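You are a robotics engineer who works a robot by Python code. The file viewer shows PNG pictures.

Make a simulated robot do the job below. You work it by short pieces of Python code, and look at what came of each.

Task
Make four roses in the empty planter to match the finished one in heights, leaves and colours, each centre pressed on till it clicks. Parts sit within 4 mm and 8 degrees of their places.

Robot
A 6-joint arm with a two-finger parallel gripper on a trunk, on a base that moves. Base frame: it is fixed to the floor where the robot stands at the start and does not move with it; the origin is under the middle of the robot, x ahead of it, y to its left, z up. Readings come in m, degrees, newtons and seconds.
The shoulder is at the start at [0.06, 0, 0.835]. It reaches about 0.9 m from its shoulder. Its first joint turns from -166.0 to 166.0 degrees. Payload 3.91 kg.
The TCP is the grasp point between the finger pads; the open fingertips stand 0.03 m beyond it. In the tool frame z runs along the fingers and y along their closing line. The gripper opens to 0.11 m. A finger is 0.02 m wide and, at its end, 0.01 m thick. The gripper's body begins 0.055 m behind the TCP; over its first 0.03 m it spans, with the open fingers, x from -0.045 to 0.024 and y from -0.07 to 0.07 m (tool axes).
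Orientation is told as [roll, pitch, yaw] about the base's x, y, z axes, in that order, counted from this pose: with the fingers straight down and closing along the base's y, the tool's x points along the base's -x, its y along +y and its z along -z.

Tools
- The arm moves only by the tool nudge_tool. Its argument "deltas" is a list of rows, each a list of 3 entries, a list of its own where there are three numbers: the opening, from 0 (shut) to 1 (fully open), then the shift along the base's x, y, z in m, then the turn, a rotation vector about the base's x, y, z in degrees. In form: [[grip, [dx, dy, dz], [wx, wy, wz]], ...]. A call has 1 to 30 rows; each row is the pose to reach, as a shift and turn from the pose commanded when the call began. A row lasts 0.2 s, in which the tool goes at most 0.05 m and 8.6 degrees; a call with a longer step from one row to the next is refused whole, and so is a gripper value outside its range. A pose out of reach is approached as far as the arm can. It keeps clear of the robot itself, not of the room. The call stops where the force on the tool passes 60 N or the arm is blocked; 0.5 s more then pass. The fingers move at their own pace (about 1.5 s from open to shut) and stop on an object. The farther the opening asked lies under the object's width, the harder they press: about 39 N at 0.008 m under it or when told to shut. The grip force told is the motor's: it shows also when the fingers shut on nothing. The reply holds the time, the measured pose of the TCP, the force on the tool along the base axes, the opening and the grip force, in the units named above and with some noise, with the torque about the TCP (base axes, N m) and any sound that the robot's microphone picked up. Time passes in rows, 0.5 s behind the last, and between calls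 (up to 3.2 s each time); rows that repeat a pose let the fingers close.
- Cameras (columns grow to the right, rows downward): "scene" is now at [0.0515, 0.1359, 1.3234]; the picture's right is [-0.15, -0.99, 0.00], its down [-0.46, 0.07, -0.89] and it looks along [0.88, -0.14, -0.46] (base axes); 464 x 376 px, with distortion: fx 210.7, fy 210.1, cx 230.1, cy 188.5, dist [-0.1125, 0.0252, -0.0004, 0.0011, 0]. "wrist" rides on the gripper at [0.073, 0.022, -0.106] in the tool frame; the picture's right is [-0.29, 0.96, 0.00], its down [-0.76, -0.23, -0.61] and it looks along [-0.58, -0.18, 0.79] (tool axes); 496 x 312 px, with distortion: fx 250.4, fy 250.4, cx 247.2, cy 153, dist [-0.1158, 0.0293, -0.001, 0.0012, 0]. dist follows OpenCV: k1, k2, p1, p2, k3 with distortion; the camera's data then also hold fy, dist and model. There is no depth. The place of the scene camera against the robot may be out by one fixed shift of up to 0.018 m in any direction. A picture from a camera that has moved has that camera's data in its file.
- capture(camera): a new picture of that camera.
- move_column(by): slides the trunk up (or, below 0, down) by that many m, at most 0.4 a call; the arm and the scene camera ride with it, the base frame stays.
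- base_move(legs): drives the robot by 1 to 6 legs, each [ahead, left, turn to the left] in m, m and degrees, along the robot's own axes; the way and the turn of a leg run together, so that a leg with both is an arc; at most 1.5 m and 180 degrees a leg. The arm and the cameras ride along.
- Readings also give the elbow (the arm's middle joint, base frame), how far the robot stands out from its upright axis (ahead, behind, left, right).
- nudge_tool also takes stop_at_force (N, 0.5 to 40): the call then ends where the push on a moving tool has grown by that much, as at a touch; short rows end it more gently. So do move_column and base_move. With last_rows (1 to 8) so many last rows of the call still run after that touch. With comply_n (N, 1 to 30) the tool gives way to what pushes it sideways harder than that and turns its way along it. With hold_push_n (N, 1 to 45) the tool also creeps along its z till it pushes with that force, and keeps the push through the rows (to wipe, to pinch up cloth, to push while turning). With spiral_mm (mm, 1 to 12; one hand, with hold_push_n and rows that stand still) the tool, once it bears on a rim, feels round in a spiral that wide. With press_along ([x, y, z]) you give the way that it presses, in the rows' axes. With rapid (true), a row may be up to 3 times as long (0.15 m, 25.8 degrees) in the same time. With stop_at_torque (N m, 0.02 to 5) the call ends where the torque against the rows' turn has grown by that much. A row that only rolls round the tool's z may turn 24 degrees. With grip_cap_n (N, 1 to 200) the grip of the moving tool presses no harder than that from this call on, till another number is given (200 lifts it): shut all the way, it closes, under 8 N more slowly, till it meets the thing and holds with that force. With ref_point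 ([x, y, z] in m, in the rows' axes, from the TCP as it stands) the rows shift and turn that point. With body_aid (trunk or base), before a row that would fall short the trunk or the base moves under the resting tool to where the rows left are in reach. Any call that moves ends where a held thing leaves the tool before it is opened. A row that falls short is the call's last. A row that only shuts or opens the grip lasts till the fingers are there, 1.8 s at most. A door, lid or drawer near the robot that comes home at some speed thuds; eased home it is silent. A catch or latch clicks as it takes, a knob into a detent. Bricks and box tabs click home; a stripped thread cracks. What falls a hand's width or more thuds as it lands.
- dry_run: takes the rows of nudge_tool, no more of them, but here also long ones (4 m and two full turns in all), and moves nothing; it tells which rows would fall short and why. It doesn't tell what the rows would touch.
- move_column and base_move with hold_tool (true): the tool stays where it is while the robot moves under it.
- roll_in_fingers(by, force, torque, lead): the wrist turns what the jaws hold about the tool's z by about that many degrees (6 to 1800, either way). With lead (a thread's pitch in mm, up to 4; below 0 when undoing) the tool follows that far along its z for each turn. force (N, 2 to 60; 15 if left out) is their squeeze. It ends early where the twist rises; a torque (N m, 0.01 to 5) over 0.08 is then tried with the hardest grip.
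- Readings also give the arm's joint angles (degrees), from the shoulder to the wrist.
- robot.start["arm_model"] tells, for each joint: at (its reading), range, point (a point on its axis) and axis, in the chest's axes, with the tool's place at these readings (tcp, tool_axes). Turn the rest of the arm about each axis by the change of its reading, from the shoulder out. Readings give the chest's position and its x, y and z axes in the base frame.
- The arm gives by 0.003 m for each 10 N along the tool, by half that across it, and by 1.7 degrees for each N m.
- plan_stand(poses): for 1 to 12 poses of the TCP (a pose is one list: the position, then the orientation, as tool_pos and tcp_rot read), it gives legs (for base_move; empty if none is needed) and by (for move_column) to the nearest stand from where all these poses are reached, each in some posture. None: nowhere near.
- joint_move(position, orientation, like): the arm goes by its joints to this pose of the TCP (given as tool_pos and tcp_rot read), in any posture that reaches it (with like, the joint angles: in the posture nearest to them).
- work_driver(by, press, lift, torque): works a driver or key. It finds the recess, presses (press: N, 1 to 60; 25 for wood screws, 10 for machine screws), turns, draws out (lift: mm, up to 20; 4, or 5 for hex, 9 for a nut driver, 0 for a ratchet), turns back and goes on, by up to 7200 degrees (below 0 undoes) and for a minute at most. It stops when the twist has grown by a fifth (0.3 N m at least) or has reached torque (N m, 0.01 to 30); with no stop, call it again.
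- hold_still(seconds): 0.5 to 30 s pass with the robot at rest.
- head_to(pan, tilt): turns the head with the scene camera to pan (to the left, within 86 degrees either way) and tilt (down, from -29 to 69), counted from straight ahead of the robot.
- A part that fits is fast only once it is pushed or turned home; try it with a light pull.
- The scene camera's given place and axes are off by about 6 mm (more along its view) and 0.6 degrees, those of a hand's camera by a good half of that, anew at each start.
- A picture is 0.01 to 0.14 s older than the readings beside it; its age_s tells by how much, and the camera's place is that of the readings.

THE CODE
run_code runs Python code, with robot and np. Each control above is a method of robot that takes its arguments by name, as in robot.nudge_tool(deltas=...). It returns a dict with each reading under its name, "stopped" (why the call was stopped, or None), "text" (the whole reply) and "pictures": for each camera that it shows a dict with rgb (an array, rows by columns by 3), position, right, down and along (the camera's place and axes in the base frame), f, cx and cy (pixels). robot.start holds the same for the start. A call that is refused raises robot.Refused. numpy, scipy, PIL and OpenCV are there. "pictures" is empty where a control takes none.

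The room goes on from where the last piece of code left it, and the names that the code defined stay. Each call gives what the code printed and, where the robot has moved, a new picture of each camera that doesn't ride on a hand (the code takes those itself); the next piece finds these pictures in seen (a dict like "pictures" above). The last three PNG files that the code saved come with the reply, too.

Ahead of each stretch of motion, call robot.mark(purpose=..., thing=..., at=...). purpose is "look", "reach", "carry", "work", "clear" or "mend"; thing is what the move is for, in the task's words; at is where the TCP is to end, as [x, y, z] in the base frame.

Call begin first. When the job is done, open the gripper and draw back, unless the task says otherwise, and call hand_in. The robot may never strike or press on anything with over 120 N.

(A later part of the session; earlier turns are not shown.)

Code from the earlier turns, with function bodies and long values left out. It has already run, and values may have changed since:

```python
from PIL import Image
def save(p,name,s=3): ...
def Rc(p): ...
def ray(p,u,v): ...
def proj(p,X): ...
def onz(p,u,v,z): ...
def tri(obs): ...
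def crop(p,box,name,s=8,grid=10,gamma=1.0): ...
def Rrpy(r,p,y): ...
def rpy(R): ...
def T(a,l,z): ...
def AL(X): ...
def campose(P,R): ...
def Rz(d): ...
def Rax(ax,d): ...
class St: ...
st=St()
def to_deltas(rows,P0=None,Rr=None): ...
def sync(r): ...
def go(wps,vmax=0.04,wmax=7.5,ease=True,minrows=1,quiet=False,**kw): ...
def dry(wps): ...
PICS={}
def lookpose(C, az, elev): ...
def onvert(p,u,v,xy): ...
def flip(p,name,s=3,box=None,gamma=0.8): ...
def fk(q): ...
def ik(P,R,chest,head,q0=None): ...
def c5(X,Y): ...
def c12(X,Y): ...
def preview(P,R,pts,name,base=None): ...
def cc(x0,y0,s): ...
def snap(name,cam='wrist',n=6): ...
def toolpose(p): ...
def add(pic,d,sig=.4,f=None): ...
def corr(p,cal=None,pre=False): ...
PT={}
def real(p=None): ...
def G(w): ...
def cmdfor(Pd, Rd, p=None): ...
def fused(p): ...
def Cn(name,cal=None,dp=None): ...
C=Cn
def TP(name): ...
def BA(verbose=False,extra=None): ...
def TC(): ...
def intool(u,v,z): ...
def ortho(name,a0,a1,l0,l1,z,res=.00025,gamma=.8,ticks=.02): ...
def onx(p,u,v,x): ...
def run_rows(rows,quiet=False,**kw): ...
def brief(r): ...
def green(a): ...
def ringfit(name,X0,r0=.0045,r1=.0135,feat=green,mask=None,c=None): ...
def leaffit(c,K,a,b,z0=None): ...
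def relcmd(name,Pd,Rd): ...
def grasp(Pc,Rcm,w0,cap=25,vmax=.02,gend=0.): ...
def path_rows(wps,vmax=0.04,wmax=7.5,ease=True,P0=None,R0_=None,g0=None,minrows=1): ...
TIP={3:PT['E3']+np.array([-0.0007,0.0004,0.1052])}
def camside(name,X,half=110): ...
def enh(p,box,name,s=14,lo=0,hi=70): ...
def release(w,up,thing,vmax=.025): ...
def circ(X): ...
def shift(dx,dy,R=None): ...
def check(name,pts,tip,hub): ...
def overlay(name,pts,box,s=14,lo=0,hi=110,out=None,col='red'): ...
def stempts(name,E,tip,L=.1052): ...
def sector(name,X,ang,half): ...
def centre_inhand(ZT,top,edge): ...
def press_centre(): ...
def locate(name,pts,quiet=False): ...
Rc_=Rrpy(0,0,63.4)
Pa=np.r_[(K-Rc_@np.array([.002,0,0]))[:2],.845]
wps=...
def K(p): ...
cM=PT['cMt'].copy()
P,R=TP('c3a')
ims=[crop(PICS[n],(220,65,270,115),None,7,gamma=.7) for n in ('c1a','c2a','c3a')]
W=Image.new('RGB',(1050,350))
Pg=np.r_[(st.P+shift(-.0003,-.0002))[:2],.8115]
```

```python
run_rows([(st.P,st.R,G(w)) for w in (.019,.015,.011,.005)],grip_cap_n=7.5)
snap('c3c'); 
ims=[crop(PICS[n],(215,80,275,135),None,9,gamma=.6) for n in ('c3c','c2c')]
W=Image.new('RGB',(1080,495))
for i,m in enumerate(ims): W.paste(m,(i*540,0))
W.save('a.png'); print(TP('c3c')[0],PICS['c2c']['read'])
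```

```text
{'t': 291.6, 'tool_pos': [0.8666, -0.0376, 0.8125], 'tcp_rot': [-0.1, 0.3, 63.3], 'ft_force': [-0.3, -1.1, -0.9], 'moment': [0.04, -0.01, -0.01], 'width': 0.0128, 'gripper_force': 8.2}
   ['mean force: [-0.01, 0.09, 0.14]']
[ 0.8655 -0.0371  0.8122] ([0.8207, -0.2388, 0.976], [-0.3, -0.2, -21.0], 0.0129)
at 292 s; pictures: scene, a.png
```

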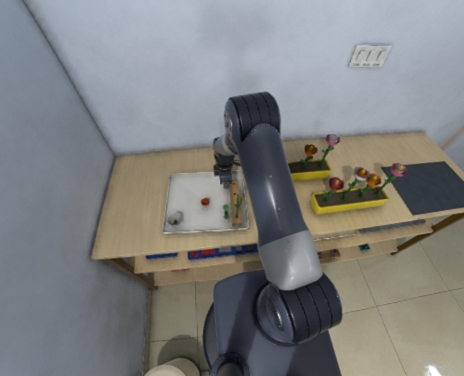

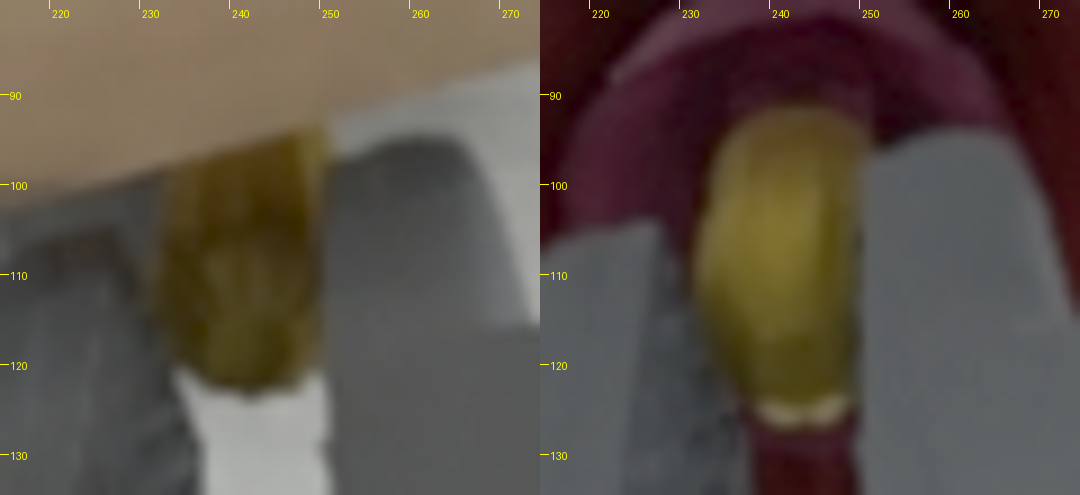

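```python
ZT=.0218; t0=intool(242.4,118.4,ZT); print(t0)
Rp=Rrpy(0,0,-18)
Ph=TIP[4]-Rp@np.r_[t0[:2],0]; Ph[2]=TIP[4][2]+.0035+ZT+.0285; print(Ph)
wps=[(st.P+[0,0,.022],None,None,.014),(st.P+[0,0,.06],None,None),(T(.82,.22,.97),Rrpy(0,0,40),None),(T(.835,.08,1.03),Rrpy(0,0,12),None),(T(.842,-.05,1.046),Rrpy(0,0,-12),None),(np.r_[Ph[:2],1.046],Rp,None,.03),(Ph,None,None,.009)]
print(dry(wps))
```

```text
[ 0.0018 -0.0001  0.0218]
[ 0.7229 -0.457   1.0249]
every row is in reach
at 292 s; pictures: scene
```

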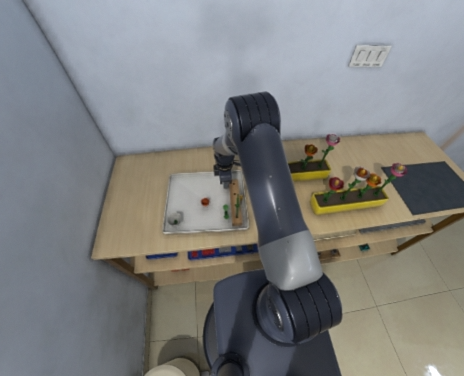

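```python
wps[2]=(T(.82,.225,.98),Rrpy(0,0,40),None)
robot.mark(purpose='carry',thing='centre onto rose 4',at=list(np.r_[Ph[:2],1.0125]))
go(wps)
snap('c3d')
ims=[crop(PICS[n],(215,75,275,135),None,9,gamma=.6) for n in ('c3d','c2c')]
W=Image.new('RGB',(1080,540))
for i,m in enumerate(ims): W.paste(m,(i*540,0))
W.save('a.png'); crop(PICS['c3d'],(190,20,300,150),'b.png',7,gamma=.7)
t=check('c3d',{'E4':(20,75),'E2':180},TIP[4],t0)
```

```text
{'t': 296.3, 'tool_pos': [0.7234, -0.4572, 1.0241], 'tcp_rot': [0.0, 0.0, -18.0], 'ft_force': [0.1, -0.5, -0.9], 'moment': [-0.02, -0.02, 0.04], 'width': 0.0128, 'gripper_force': 8.2}
   E4 [245.3132  40.9735] [-1.1515  1.3638] 0.0058
   E2 [378.5711  19.485 ] [-0.2636  0.4509] 0.0053
tip in tool [ 2.9414 -0.0366 53.1539] off [1.0978 0.0868] [  0.1075  -0.1777 -17.8738] real-cmd [ 0.8317 -0.4599 -0.6373]
at 296 s; pictures: scene, a.png, b.png
```

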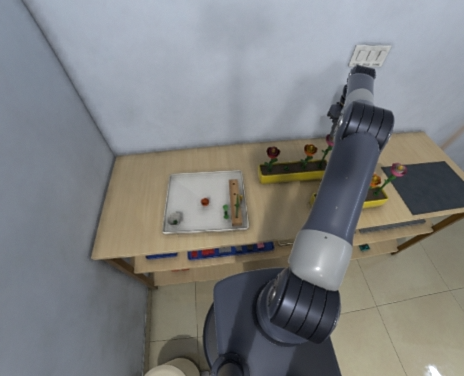

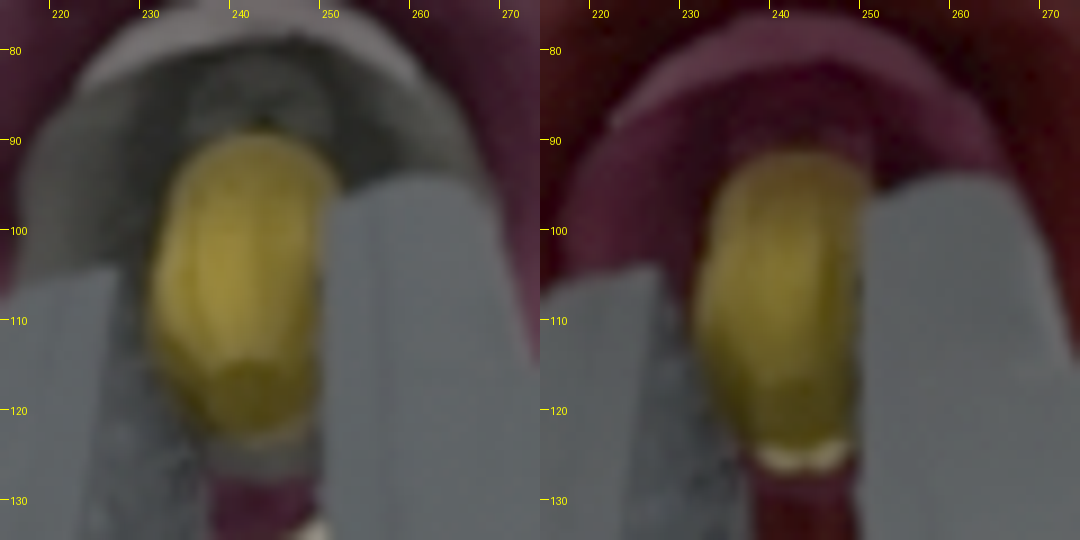

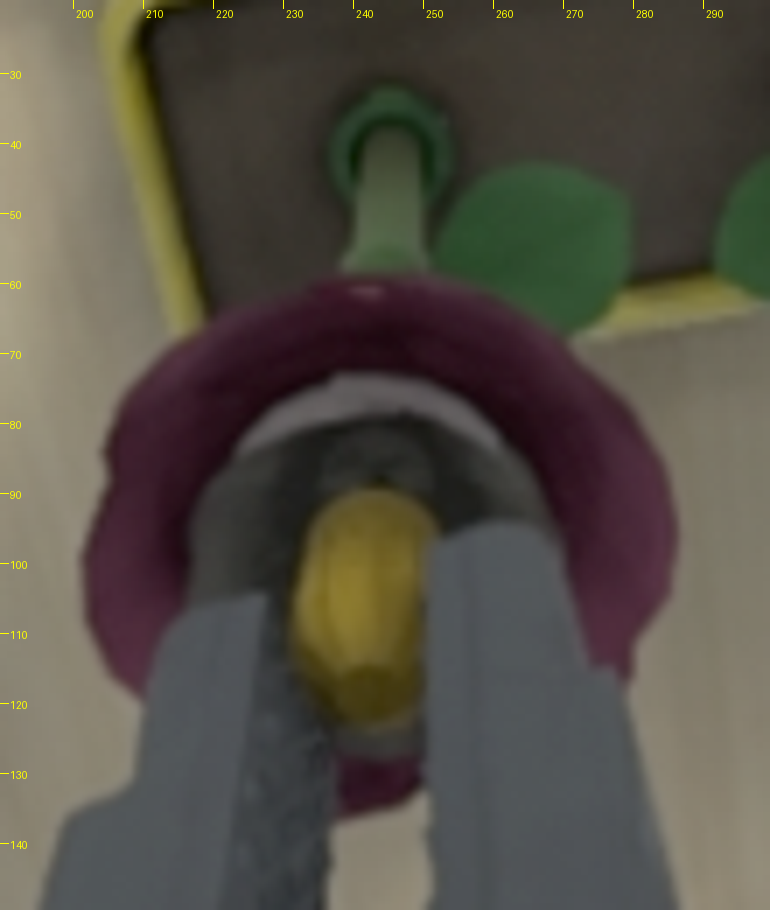

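```python
hub0=centre_inhand(ZT,(242.2,118.5),(243.0,89.3)); print(hub0,(t-hub0)*1000)
o=(t-hub0)
Pn=st.P+shift(o[0]*.4,o[1]*.5)-[0,0,.0015]
go([(Pn,None,None,.002)],ease=False,stop_at_force=3.5)
t=check('c3e',{'E4':(20,75),'E2':180},TIP[4],hub0)
```

```text
[ 0.0018 -0.0003  0.0218] [ 0.0016 -0.0003  0.0503]
[ 0.0017 -0.0003  0.0503] [1.26   0.2353 2.8539]
{'t': 297.5, 'tool_pos': [0.7229, -0.4556, 1.025], 'tcp_rot': [-0.1, -0.1, -18.0], 'ft_force': [-0.3, 0.6, -0.2], 'moment': [0.0, 0.02, -0.02], 'width': 0.0128, 'gripper_force': 8.4}
   E4 [244.7087  42.0924] [-0.6033  0.1654] 0.0041
   E2 [378.1144  19.895 ] [-0.0613  0.0261] 0.0052
tip in tool [ 1.9315 -1.3449 52.9719] off [ 0.2501 -1.073 ] [ -0.0424  -0.2999 -17.9526] real-cmd [0.6518 0.9916 0.6802]
at 298 s; pictures: scene
```

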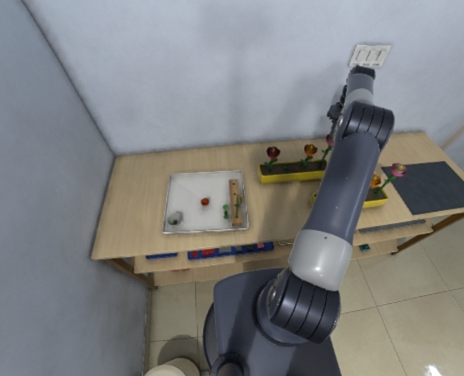

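```python
Pn=st.P+shift(.0001,-.00035)-[0,0,.0012]
go([(Pn,None,None,.002)],ease=False,stop_at_force=3.5)
t=check('c3f',{'E4':(20,75),'E2':180},TIP[4],hub0)
```

```text
{'t': 298.2, 'tool_pos': [0.7232, -0.4567, 1.0233], 'tcp_rot': [-0.1, -0.1, -18.0], 'ft_force': [0.4, 0.5, -0.1], 'moment': [-0.02, -0.01, -0.02], 'width': 0.0128, 'gripper_force': 8.6}
   E4 [244.7397  42.2227] [-1.1592 -0.2739] 0.0024
   E2 [378.6457  19.9945] [-0.7423 -0.3979] 0.0053
tip in tool [ 2.4714 -1.3955 51.8329] off [ 0.79   -1.1236] [ -0.0957  -0.1542 -17.91  ] real-cmd [1.5295 1.1799 0.7369]
at 298 s; pictures: scene
```

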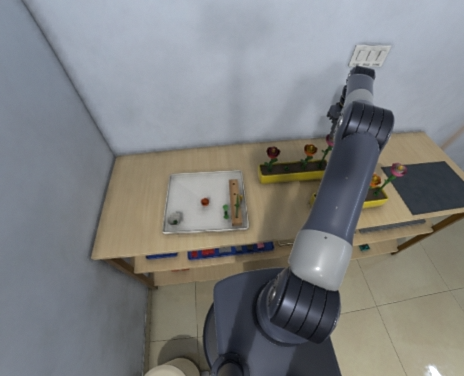

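```python
Pn=st.P+shift(.0004,-.0005)
go([(Pn,None,None,.002)],ease=False,stop_at_force=3.5)
t=check('c3g',{'E4':(20,75),'E2':180},TIP[4],hub0); crop(PICS['c3g'],(200,55,290,140),'a.png',9,gamma=.6)
```

```text
{'t': 298.8, 'tool_pos': [0.7239, -0.4568, 1.0225], 'tcp_rot': [-0.1, -0.1, -18.0], 'ft_force': [-0.6, -0.3, 0.7], 'moment': [0.02, 0.02, 0.02], 'width': 0.0128, 'gripper_force': 8.3}
   E4 [245.1767  41.6666] [-0.1999  0.7562] 0.0041
   E2 [379.2034  19.836 ] [0.8482 0.2029] 0.0042
tip in tool [ 2.5378 -0.3731 51.4089] off [ 0.8564 -0.1012] [  0.0485  -0.1969 -17.9825] real-cmd [1.7372 0.4231 0.3176]
at 299 s; pictures: scene, a.png
```

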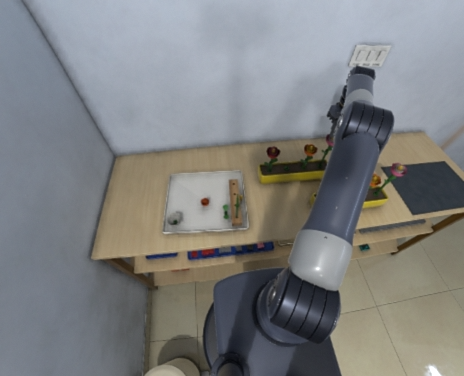

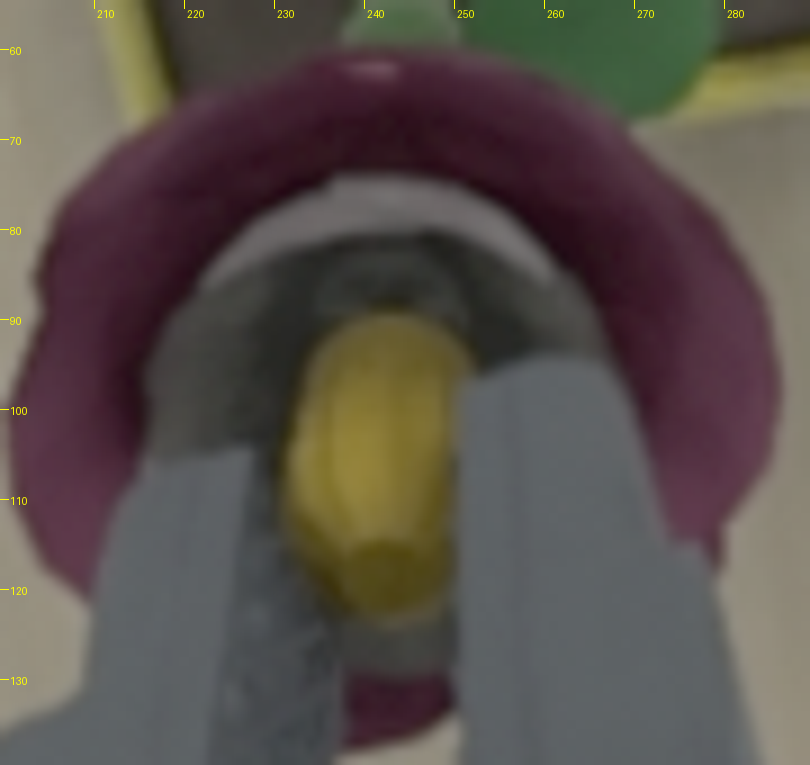

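```python
Pn=st.P+shift(.0005,0)
go([(Pn,None,None,.002),(Pn-[0,0,.0003],None,None,.0003),(np.r_[Pn[:2],1.0115],None,None,.0013)],ease=False,stop_at_force=4)
t=check('c3h',{'E4':(20,75),'E2':180},TIP[4],hub0)
ims=[crop(PICS[n],(205,65,285,145),None,7,gamma=.6) for n in ('c3h','c2e')]
W=Image.new('RGB',(1120,560))
for i,m in enumerate(ims): W.paste(m,(i*560,0))
W.save('a.png'); print([(n,TP(n)[0][2],PICS[n]['read'][2]) for n in ('c2c','c2d','c2e','c1c','c1d','c1e','c1f')])
```

```text
{'t': 301.1, 'tool_pos': [0.7216, -0.4569, 1.0126], 'tcp_rot': [-0.1, -0.1, -18.0], 'ft_force': [0.7, 0.3, 2.4], 'moment': [0.03, -0.02, -0.02], 'width': 0.0128, 'gripper_force': 8.5}
   ['heard: snap']
   E4 [246.1728  45.1135] [-0.8994  1.0582] 0.002
   E2 [383.4714  22.6574] [-0.0622  0.4569] 0.0037
tip in tool [ 0.5641  0.4207 41.619 ] off [-1.1173  0.6927] [  0.0694  -0.21   -18.0309] real-cmd [0.1107 0.1087 1.2584]
[('c2c', np.float64(0.9759728805890235), 0.0129), ('c2d', np.float64(0.9623507758767921), 0.0129), ('c2e', np.float64(1.0073207172852996), 0.0275), ('c1c', np.float64(0.9755830420922411), 0.013), ('c1d', np.float64(0.9617740419316052), 0.013), ('c1e', np.float64(0.9766700879148265), 0.0188), ('c1f', np.float64(1.0065284331719575), 0.0281)]
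at 301 s; pictures: scene, a.png
```

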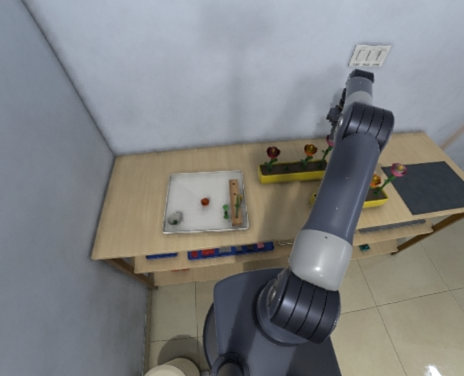

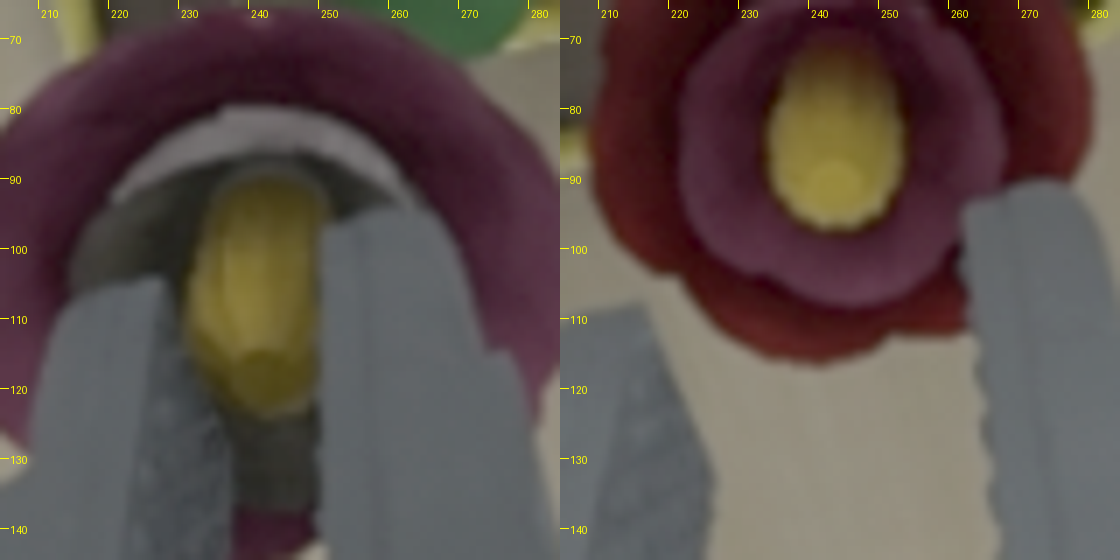

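```python
print(st.last['text'])
ims=[crop(PICS[n],(210,70,280,140),None,5,gamma=.55) for n in ('c1c','c2c','c3g','c1d','c2d','c3h')]
W=Image.new('RGB',(1050,700))
for i,m in enumerate(ims): W.paste(m,((i%3)*350,(i//3)*350))
W.save('a.png')
```

```text
t: 301.1
tool_pos: [0.7216, -0.4569, 1.0126]
tcp_rot: [-0.1, -0.1, -18.0]
ft_force: [0.7, 0.3, 2.4]
moment: [0.03, -0.02, -0.02]
width: 0.0128
gripper_force: 8.5
joint angles: [31.4, 66.7, 0.0, 26.3, 0.1, 86.8, -37.6]
elbow: [0.5298, -0.181, 1.2656]
joints allow a turn about the tool's z of: [210.0, -130.0]
trunk travel left (down, up): [-0.535, 0.055]
robot x, y, heading: [0.2952, 0.1129, -24.3]
stands out: [0.675, 0.296, 0.296, 0.401]
chest position: [0.2942, 0.1098, 1.096]
chest axes: [[0.9122, -0.4097, -0.0011], [0.4097, 0.9122, 0.0004], [0.0008, -0.0008, 1.0]]
head pan, tilt: [-6.0, 54.9]
heard: snap
at 301 s; pictures: a.png
```

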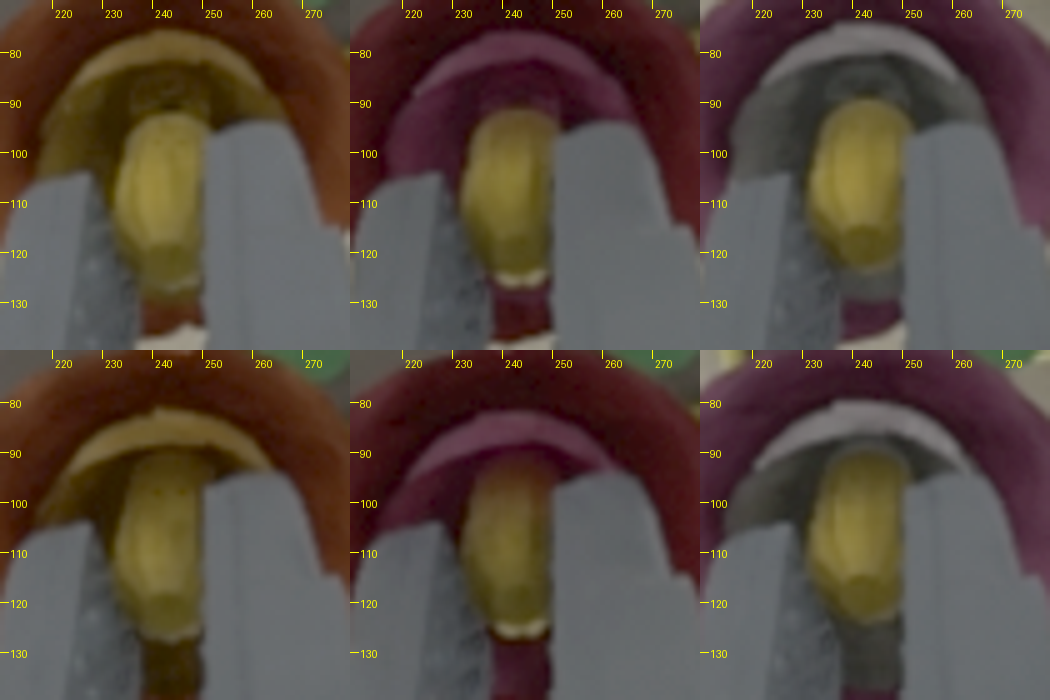

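```python
release(.028,.036,'centre of rose 4')
snap('c3i'); locate('c3i',{'E4':(20,75),'E2':180})
th=np.linspace(0,2*np.pi,20,endpoint=False); ci=np.c_[np.cos(th),np.sin(th),0*th]
ims=[]
for n,k in (('c1f',3),('c2e',1),('c3i',4)):
    top=TIP[k]+[0,0,.0215]
    u,v=proj(C(n),top); print(n,u,v,TP(n)[0][2]-top[2])
    ims.append(overlay(n,np.r_[top+.0035*ci],(int(u)-28,int(v)-40,int(u)+28,int(v)+25),7,0,200))
W=Image.new('RGB',(sum(i.width for i in ims),ims[0].height)); x=0
for i in ims: W.paste(i,(x,0)); x+=i.width
W.save('a.png'); crop(PICS['c3i'],(0,0,496,312),'b.png',2,0)
```

```text
{'t': 303.0, 'tool_pos': [0.7222, -0.4573, 1.0488], 'tcp_rot': [0.0, -0.2, -17.9], 'ft_force': [0.2, -0.4, 0.0], 'moment': [-0.05, 0.01, 0.02], 'width': 0.0277, 'gripper_force': 0.1}
   E4 [245.7586  37.9716] [-0.1774  0.1754] 0.0015
   E2 [370.7984  16.9931] [0.5503 0.2869] 0.0051
c1f 246.1494260649017 92.62736329598127 0.06351822317131495
c2e 243.3966317754986 90.85571427074665 0.06416006165089438
c3i 243.83605475869376 95.32223234701806 0.05531778840368162
at 303 s; pictures: scene, a.png, b.png
```

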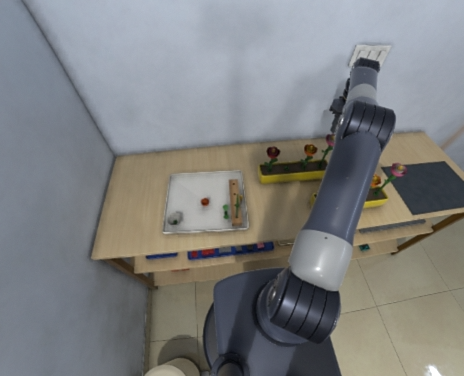

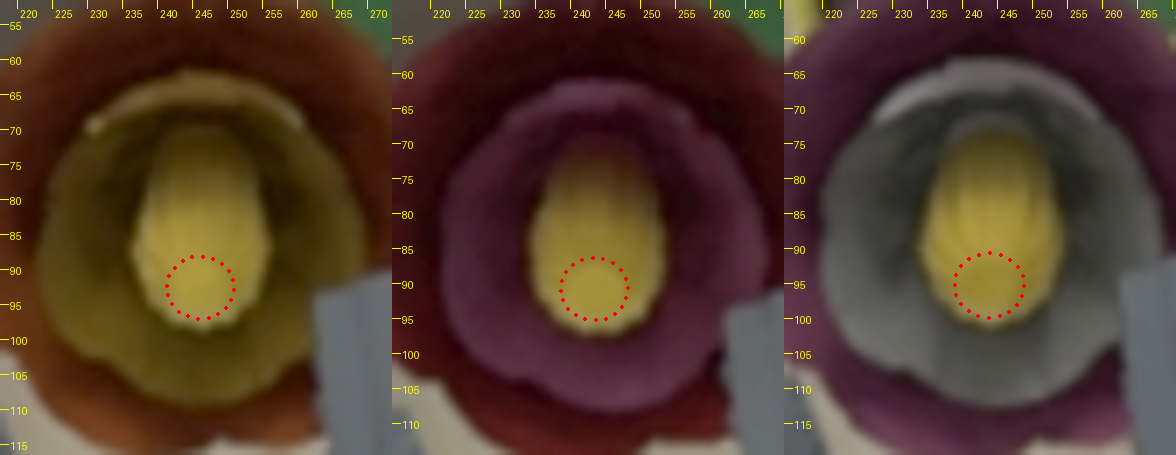

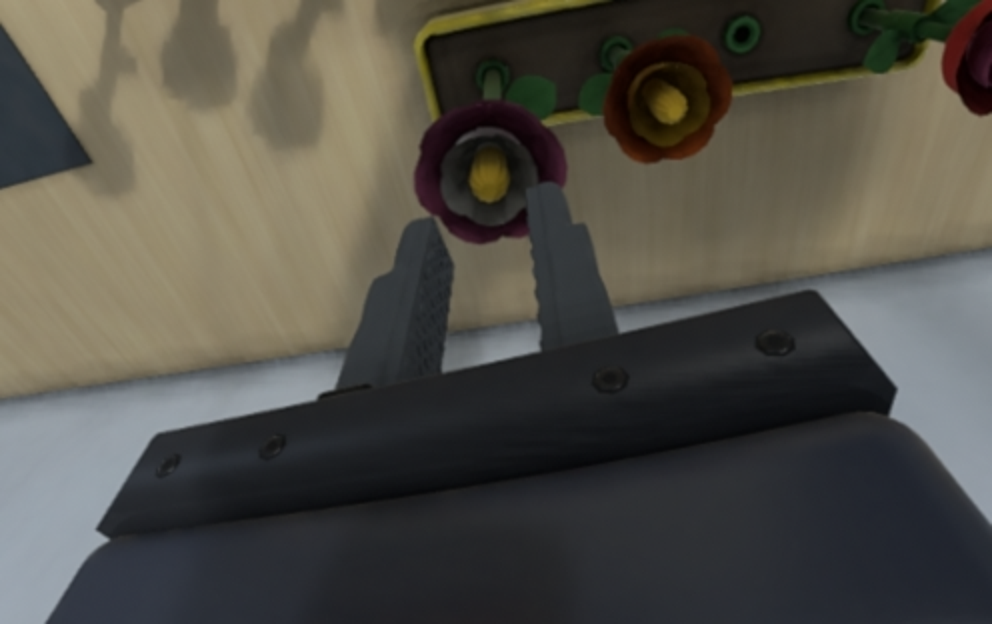

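```python
for n in ('g1a','g1b','p4a','r4a'): print(n,AL(PICS[n]['cmd'][0]),rpy(PICS[n]['cmd'][1]),PICS[n]['read'])
S0=T(.6414,.2919,.9535); Rs_=Rrpy(0,0,-35)
Pa=np.r_[S0[:2],.989]
wps=[(T(.76,.05,1.045),Rrpy(0,0,-25),None),(T(.655,.27,1.01),Rrpy(0,0,-34),None),(Pa,Rs_,G(.028),.03)]
print(dry(wps))
robot.mark(purpose='reach',thing='tall stem for rose 2',at=list(np.r_[S0[:2],.938]))
go(wps)
snap('g0a'); print(proj(C('g0a'),[S0,PT['b0']]),TP('g0a')[0]-st.P)
crop(PICS['g0a'],(205,30,290,135),'a.png',9,gamma=.7); crop(PICS['g0a'],(0,0,496,312),'b.png',2,0)
```

```text
g1a [0.6964 0.2881 0.985 ] [  0.   0. -35.] ([0.7537, -0.019, 0.987], [-0.5, -0.4, -34.9], 0.0275)
g1b [0.6959 0.2877 0.9372] [  0.   0. -35.] ([0.7534, -0.0201, 0.9406], [-0.1, 0.1, -35.1], 0.0064)
p4a [ 0.845  -0.1247  1.003 ] [  0.   0. -12.] ([0.723, -0.4587, 1.0032], [-0.3, 0.0, -12.3], 0.0064)
r4a [ 0.8443 -0.1242  1.013 ] [  0.   0. -12.] ([0.72, -0.456, 1.0137], [-0.2, 0.0, -12.3], 0.0284)
every row is in reach
{'t': 307.2, 'tool_pos': [0.7058, 0.0052, 0.9902], 'tcp_rot': [-0.3, -0.1, -34.9], 'ft_force': [-0.6, -0.1, 0.1], 'moment': [0.01, -0.01, -0.03], 'width': 0.0277, 'gripper_force': 0.1}
[[243.5225 107.8277]
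 [244.8101  45.0208]] [ 0.0009 -0.0007  0.001 ]
at 307 s; pictures: scene, a.png, b.png
```

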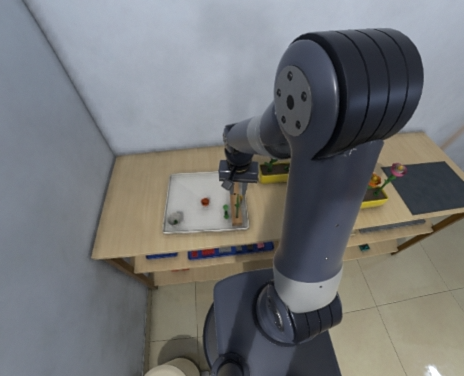

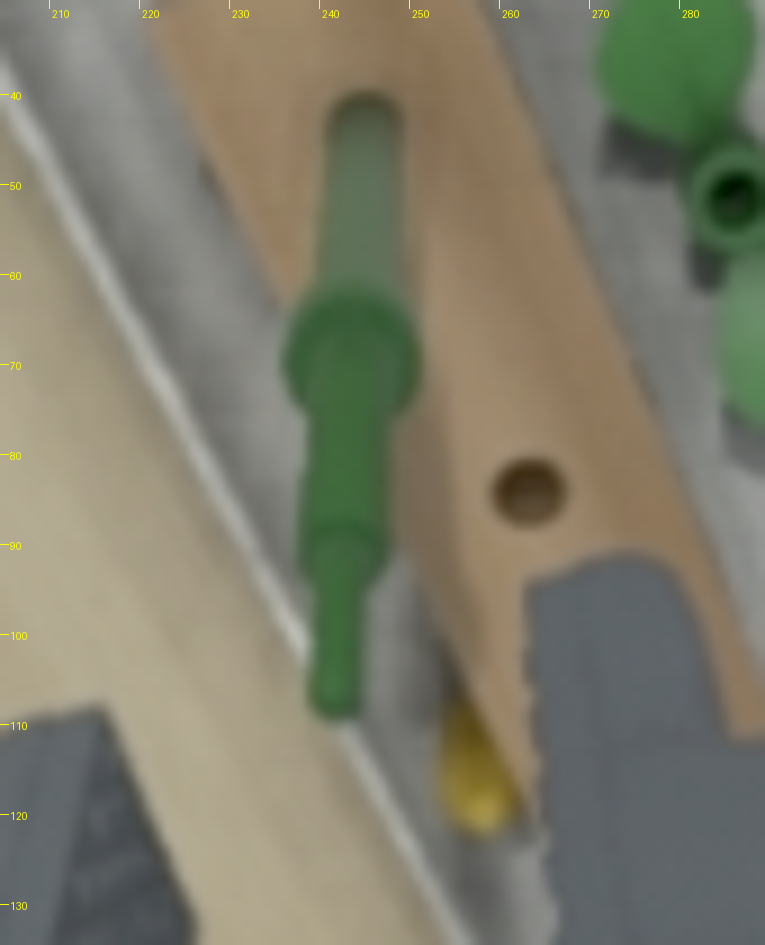

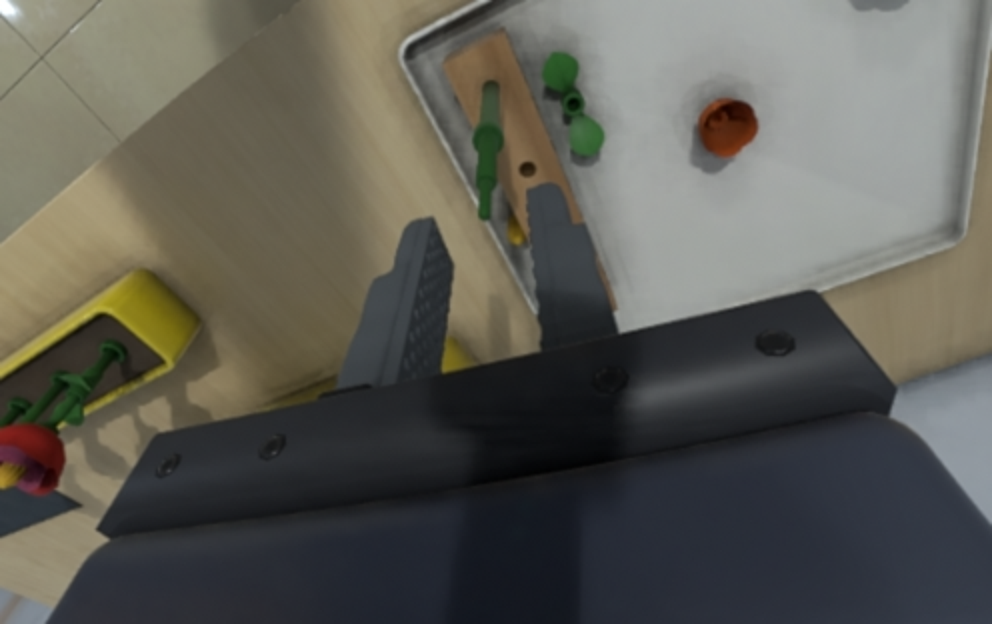

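```python
P,R=TP('g0a')
tp=onz(C('g0a'),241.8,106.7,.9530); hb=onz(C('g0a'),245.0,44.2,.7912)
print(R.T@(tp-P),R.T@(hb-P),AL(tp),AL(hb))
P1,R1=TP('g1a'); print(R1.T@(PT['t1']-P1),R1.T@(PT['b1']-P1))
ims=[overlay('g1a',stempts('g1a',PT['b1'],PT['t1'],L=.162),(220,30,270,125),8,0,160),overlay('g0a',stempts('g0a',hb,tp,L=.162),(220,30,270,125),8,0,160),crop(PICS['g1b'],(220,35,270,130),None,8,gamma=.6)]
W=Image.new('RGB',(sum(i.width for i in ims),ims[0].height)); x=0
for i in ims: W.paste(i,(x,0)); x+=i.width
W.save('a.png')
```

```text
[ 0.0021 -0.0008  0.037 ] [ 0.0027 -0.001   0.1988] [0.6404 0.2912 0.953 ] [0.6403 0.2908 0.7912]
[ 0.0002 -0.0004  0.0334] [0.002  0.0001 0.1964]
at 307 s; pictures: a.png
```

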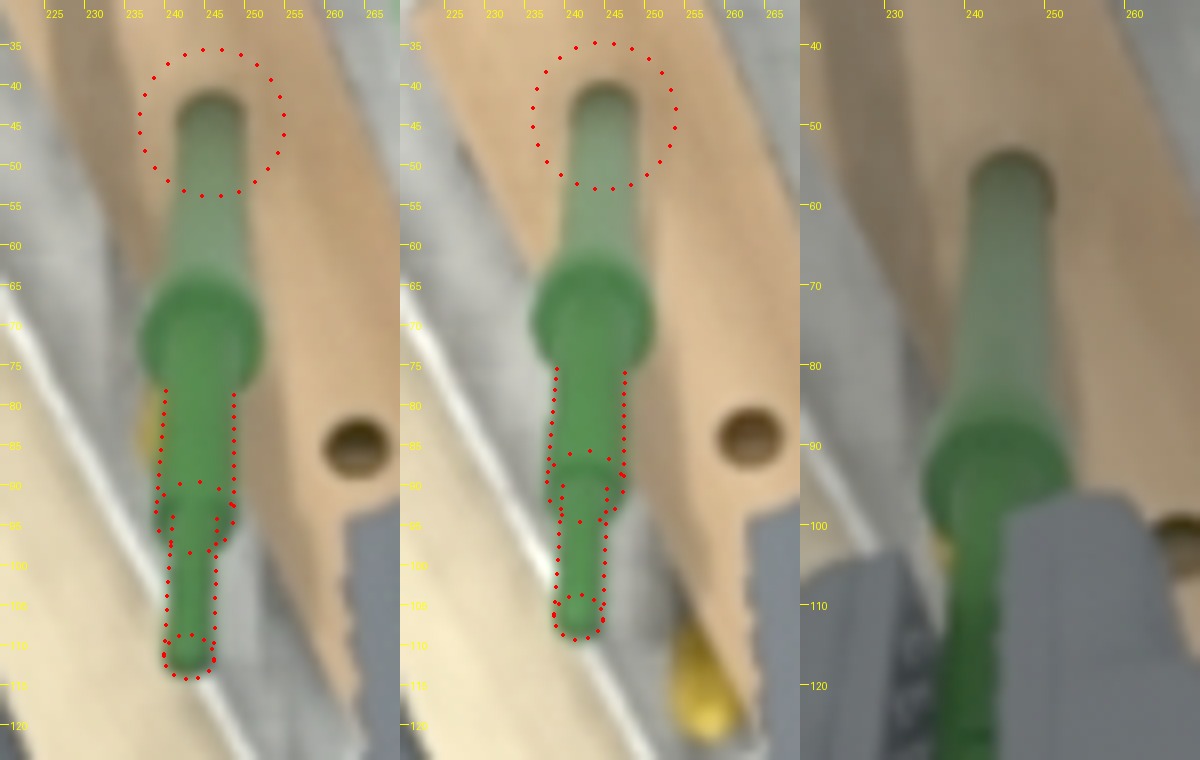

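```python
Pg=np.r_[(st.P+shift(.0014,-.0006))[:2],.9372]
go([(Pg+[0,0,.035],None,None,.012),(Pg,None,G(.02),.014)],grip_cap_n=20)
snap('g0b'); P,R=TP('g0b'); print(R.T@(tp-P),R.T@(hb-P),P-st.P)
overlay('g0b',stempts('g0b',hb,tp,L=.162),(210,35,285,165),7,0,160,'a.png')
```

```text
{'t': 308.8, 'tool_pos': [0.705, 0.0051, 0.9379], 'tcp_rot': [0.2, 0.1, -34.8], 'ft_force': [0.0, -0.1, -0.1], 'moment': [0.01, -0.04, 0.0], 'width': 0.0203, 'gripper_force': 0.1}
[ 0.0008  0.0002 -0.015 ] [ 0.0006 -0.0008  0.1468] [ 0.0008 -0.0012  0.0008]
at 309 s; pictures: scene, a.png
```

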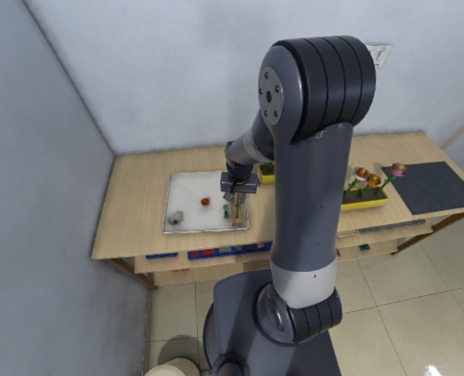

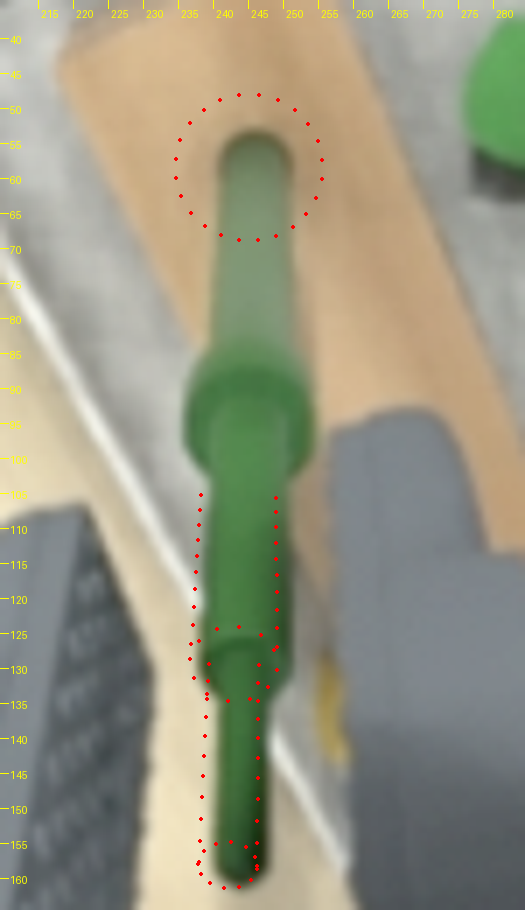

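```python
Pn=st.P+shift(0,.0003)
run_rows([(Pn,st.R,G(w)) for w in (.013,.006,0)],grip_cap_n=20)
snap('g0c'); 
ims=[crop(PICS[n],(215,35,275,165),None,7,gamma=.6) for n in ('g0c','g1b')]
W=Image.new('RGB',(sum(i.width for i in ims),ims[0].height)); x=0
for i in ims: W.paste(i,(x,0)); x+=i.width
W.save('a.png'); print(TP('g0c')[0],TP('g1b')[0])
```

```text
{'t': 311.3, 'tool_pos': [0.7042, 0.0055, 0.9376], 'tcp_rot': [-0.1, 0.1, -34.9], 'ft_force': [0.8, 0.6, 1.0], 'moment': [-0.04, -0.04, 0.01], 'width': 0.0063, 'gripper_force': 27.0}
   ['mean force: [0.15, -0.32, 1.37]']
[0.7042 0.0047 0.9377] [ 0.7531 -0.0198  0.9398]
at 311 s; pictures: scene, a.png
```

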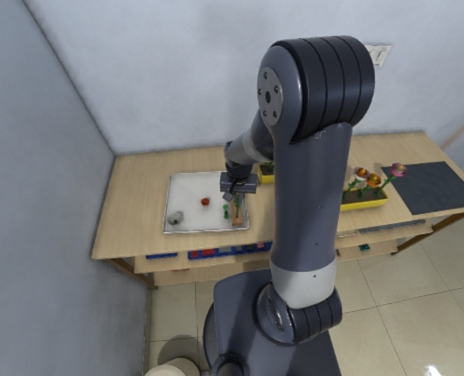

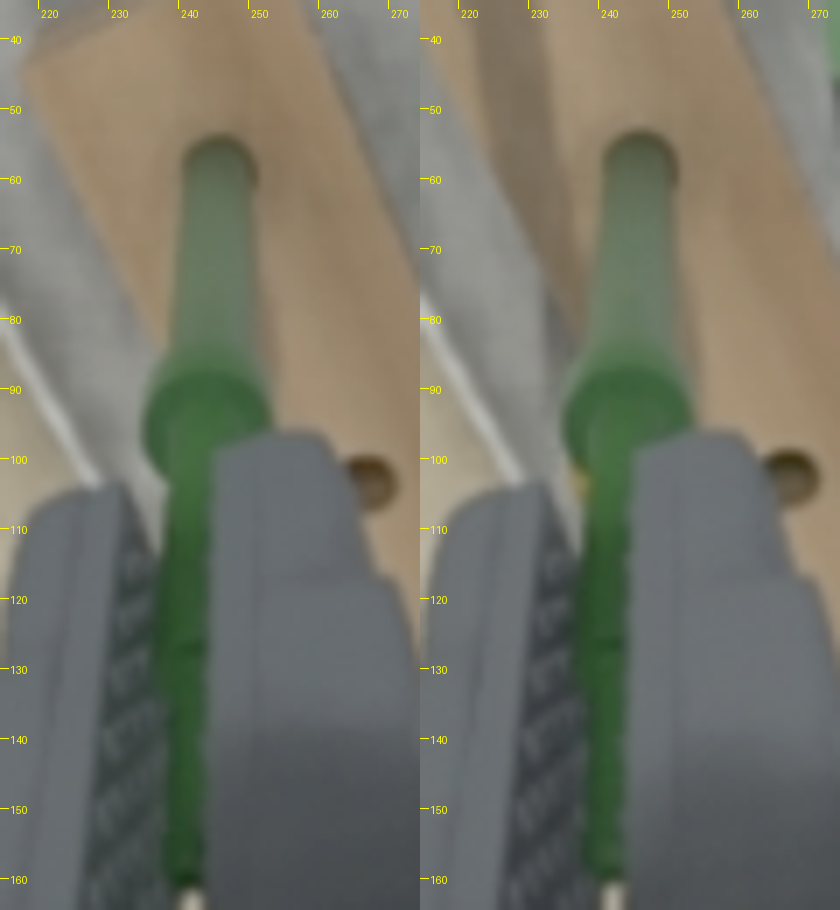

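```python
Rp=Rrpy(0,0,-12); E=PT['E2']
P0=st.P.copy(); Ph=np.r_[E[:2],1.003]
wps=[(P0+[0,0,.012],None,None,.006),(P0+[0,0,.045],None,None,.012),(T(.66,.265,1.012),Rrpy(0,0,-32),None),(T(.745,.09,1.022),Rrpy(0,0,-19),None),(T(.785,.04,1.018),Rrpy(0,0,-14),None,.035),(np.r_[E[:2],1.012],Rp,None,.025),(Ph,None,None,.008)]
print(dry(wps))
robot.mark(purpose='carry',thing='tall stem into socket 2',at=list(np.r_[E[:2],.957]))
go(wps)
snap('p2a'); crop(PICS['p2a'],(0,0,496,312),'b.png',2,0)
ims=[crop(PICS[n],(225,30,270,80),None,12,5,gamma=.6) for n in ('p2a','p4a')]
W=Image.new('RGB',(sum(i.width for i in ims),ims[0].height)); x=0
for i in ims: W.paste(i,(x,0)); x+=i.width
W.save('a.png')
locate('p2a',{'E2':110}); P,R=TP('p2a'); print(R.T@(E-P),intool(246,50.5,.1775),P-st.P,rpy(R))
```

```text
every row is in reach
{'t': 316.2, 'tool_pos': [0.7877, -0.3124, 1.0021], 'tcp_rot': [0.2, 0.1, -12.5], 'ft_force': [0.1, 0.6, 0.3], 'moment': [-0.01, 0.01, -0.03], 'width': 0.0063, 'gripper_force': 26.7}
   E2 [246.1949  48.7976] [ 0.3419 -0.221 ] 0.0012
[ 0.     -0.0002  0.1868] [ 0.0005 -0.0002  0.1775] [ 0.0006 -0.0006 -0.0007] [  0.212    0.2096 -12.4642]
at 316 s; pictures: scene, b.png, a.png
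```

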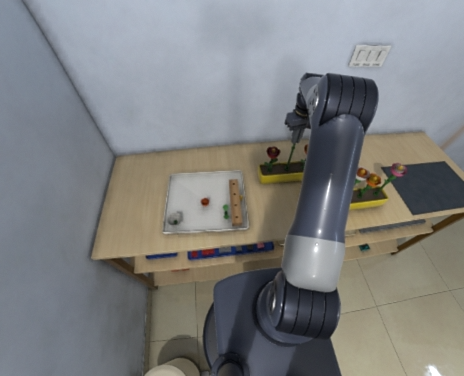

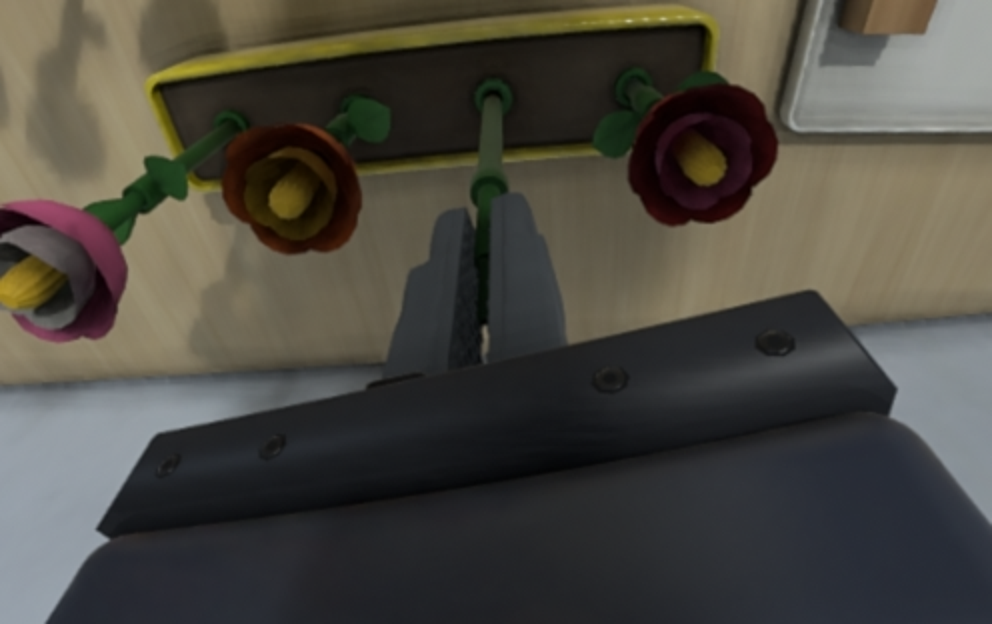

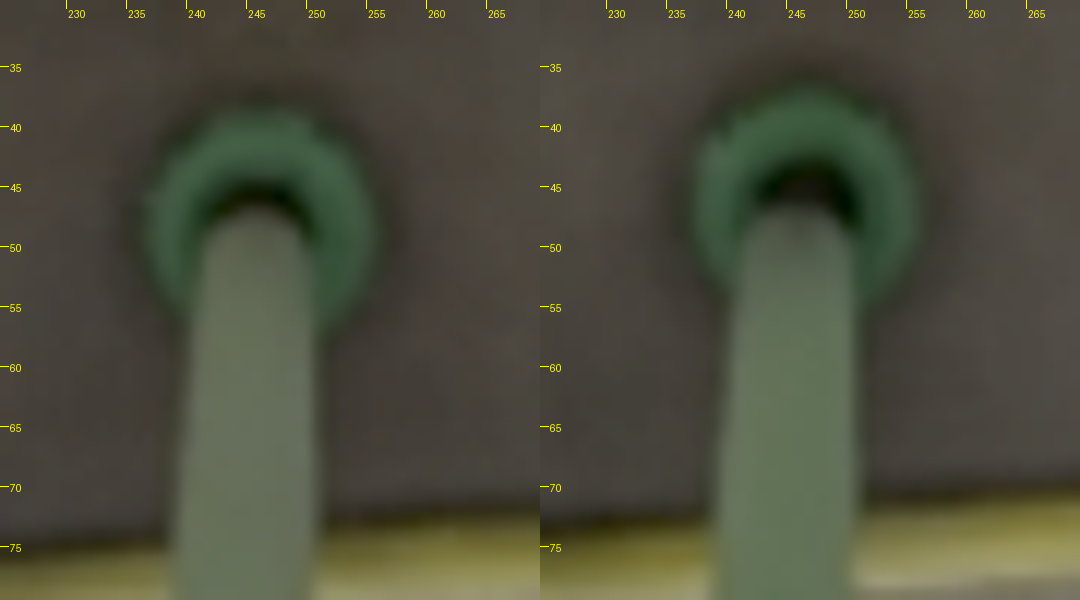

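```python
Pn=st.P.copy()
r=go([(np.r_[Pn[:2],.996],None,None,.003),(np.r_[Pn[:2],.987],None,None,.002),(np.r_[Pn[:2],.962],None,None,.005),(np.r_[Pn[:2],.953],None,None,.0025)],ease=False,stop_at_force=6)
snap('p2b'); crop(PICS['p2b'],(205,35,290,165),'a.png',7,gamma=.6)
```

```text
{'t': 319.6, 'tool_pos': [0.7881, -0.3113, 0.9557], 'tcp_rot': [0.2, 0.1, -12.5], 'ft_force': [0.3, -0.5, 4.2], 'moment': [0.0, 0.05, 0.0], 'width': 0.0063, 'gripper_force': 27.0}
at 320 s; pictures: scene, a.png
```

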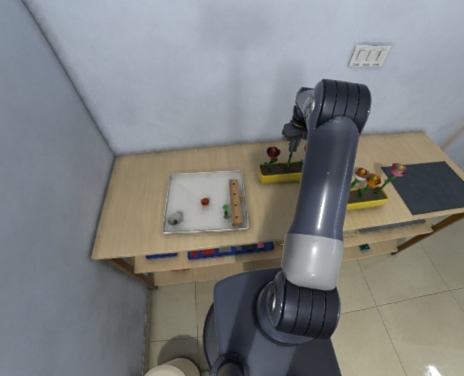

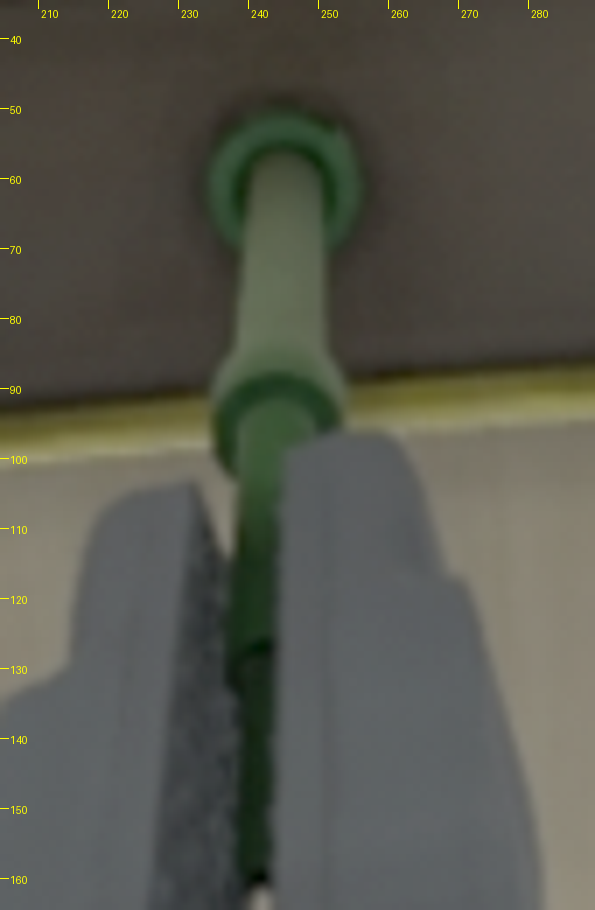

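```python
release(.028,.06,'tall stem of rose 2')
snap('r2a'); locate('r2a',{'E2':110})
TIP[2]=PT['E2']+[0,0,.1556]
ims=[overlay('r2a',stempts('r2a',PT['E2'],TIP[2],L=.1556),(222,30,270,118),11,0,110),overlay('r4a',stempts('r4a',PT['E4'],TIP[4],L=.1556),(222,30,270,118),11,0,110)]
W=Image.new('RGB',(sum(i.width for i in ims),ims[0].height)); x=0
for i in ims: W.paste(i,(x,0)); x+=i.width
W.save('a.png'); print(proj(C('r2a'),TIP[2]),proj(C('r4a'),TIP[4]),TP('r2a')[0]-st.P)
```

```text
{'t': 322.0, 'tool_pos': [0.7872, -0.311, 1.0134], 'tcp_rot': [0.2, 0.1, -12.5], 'ft_force': [0.6, -0.4, -0.3], 'moment': [0.02, 0.03, -0.02], 'width': 0.0286, 'gripper_force': 0.1}
   E2 [246.1205  47.2702] [0.1842 0.3845] 0.002
[243.8206 106.1534] [242.5142 106.0011] [-0.0003  0.0003  0.0005]
at 322 s; pictures: scene, a.png
```

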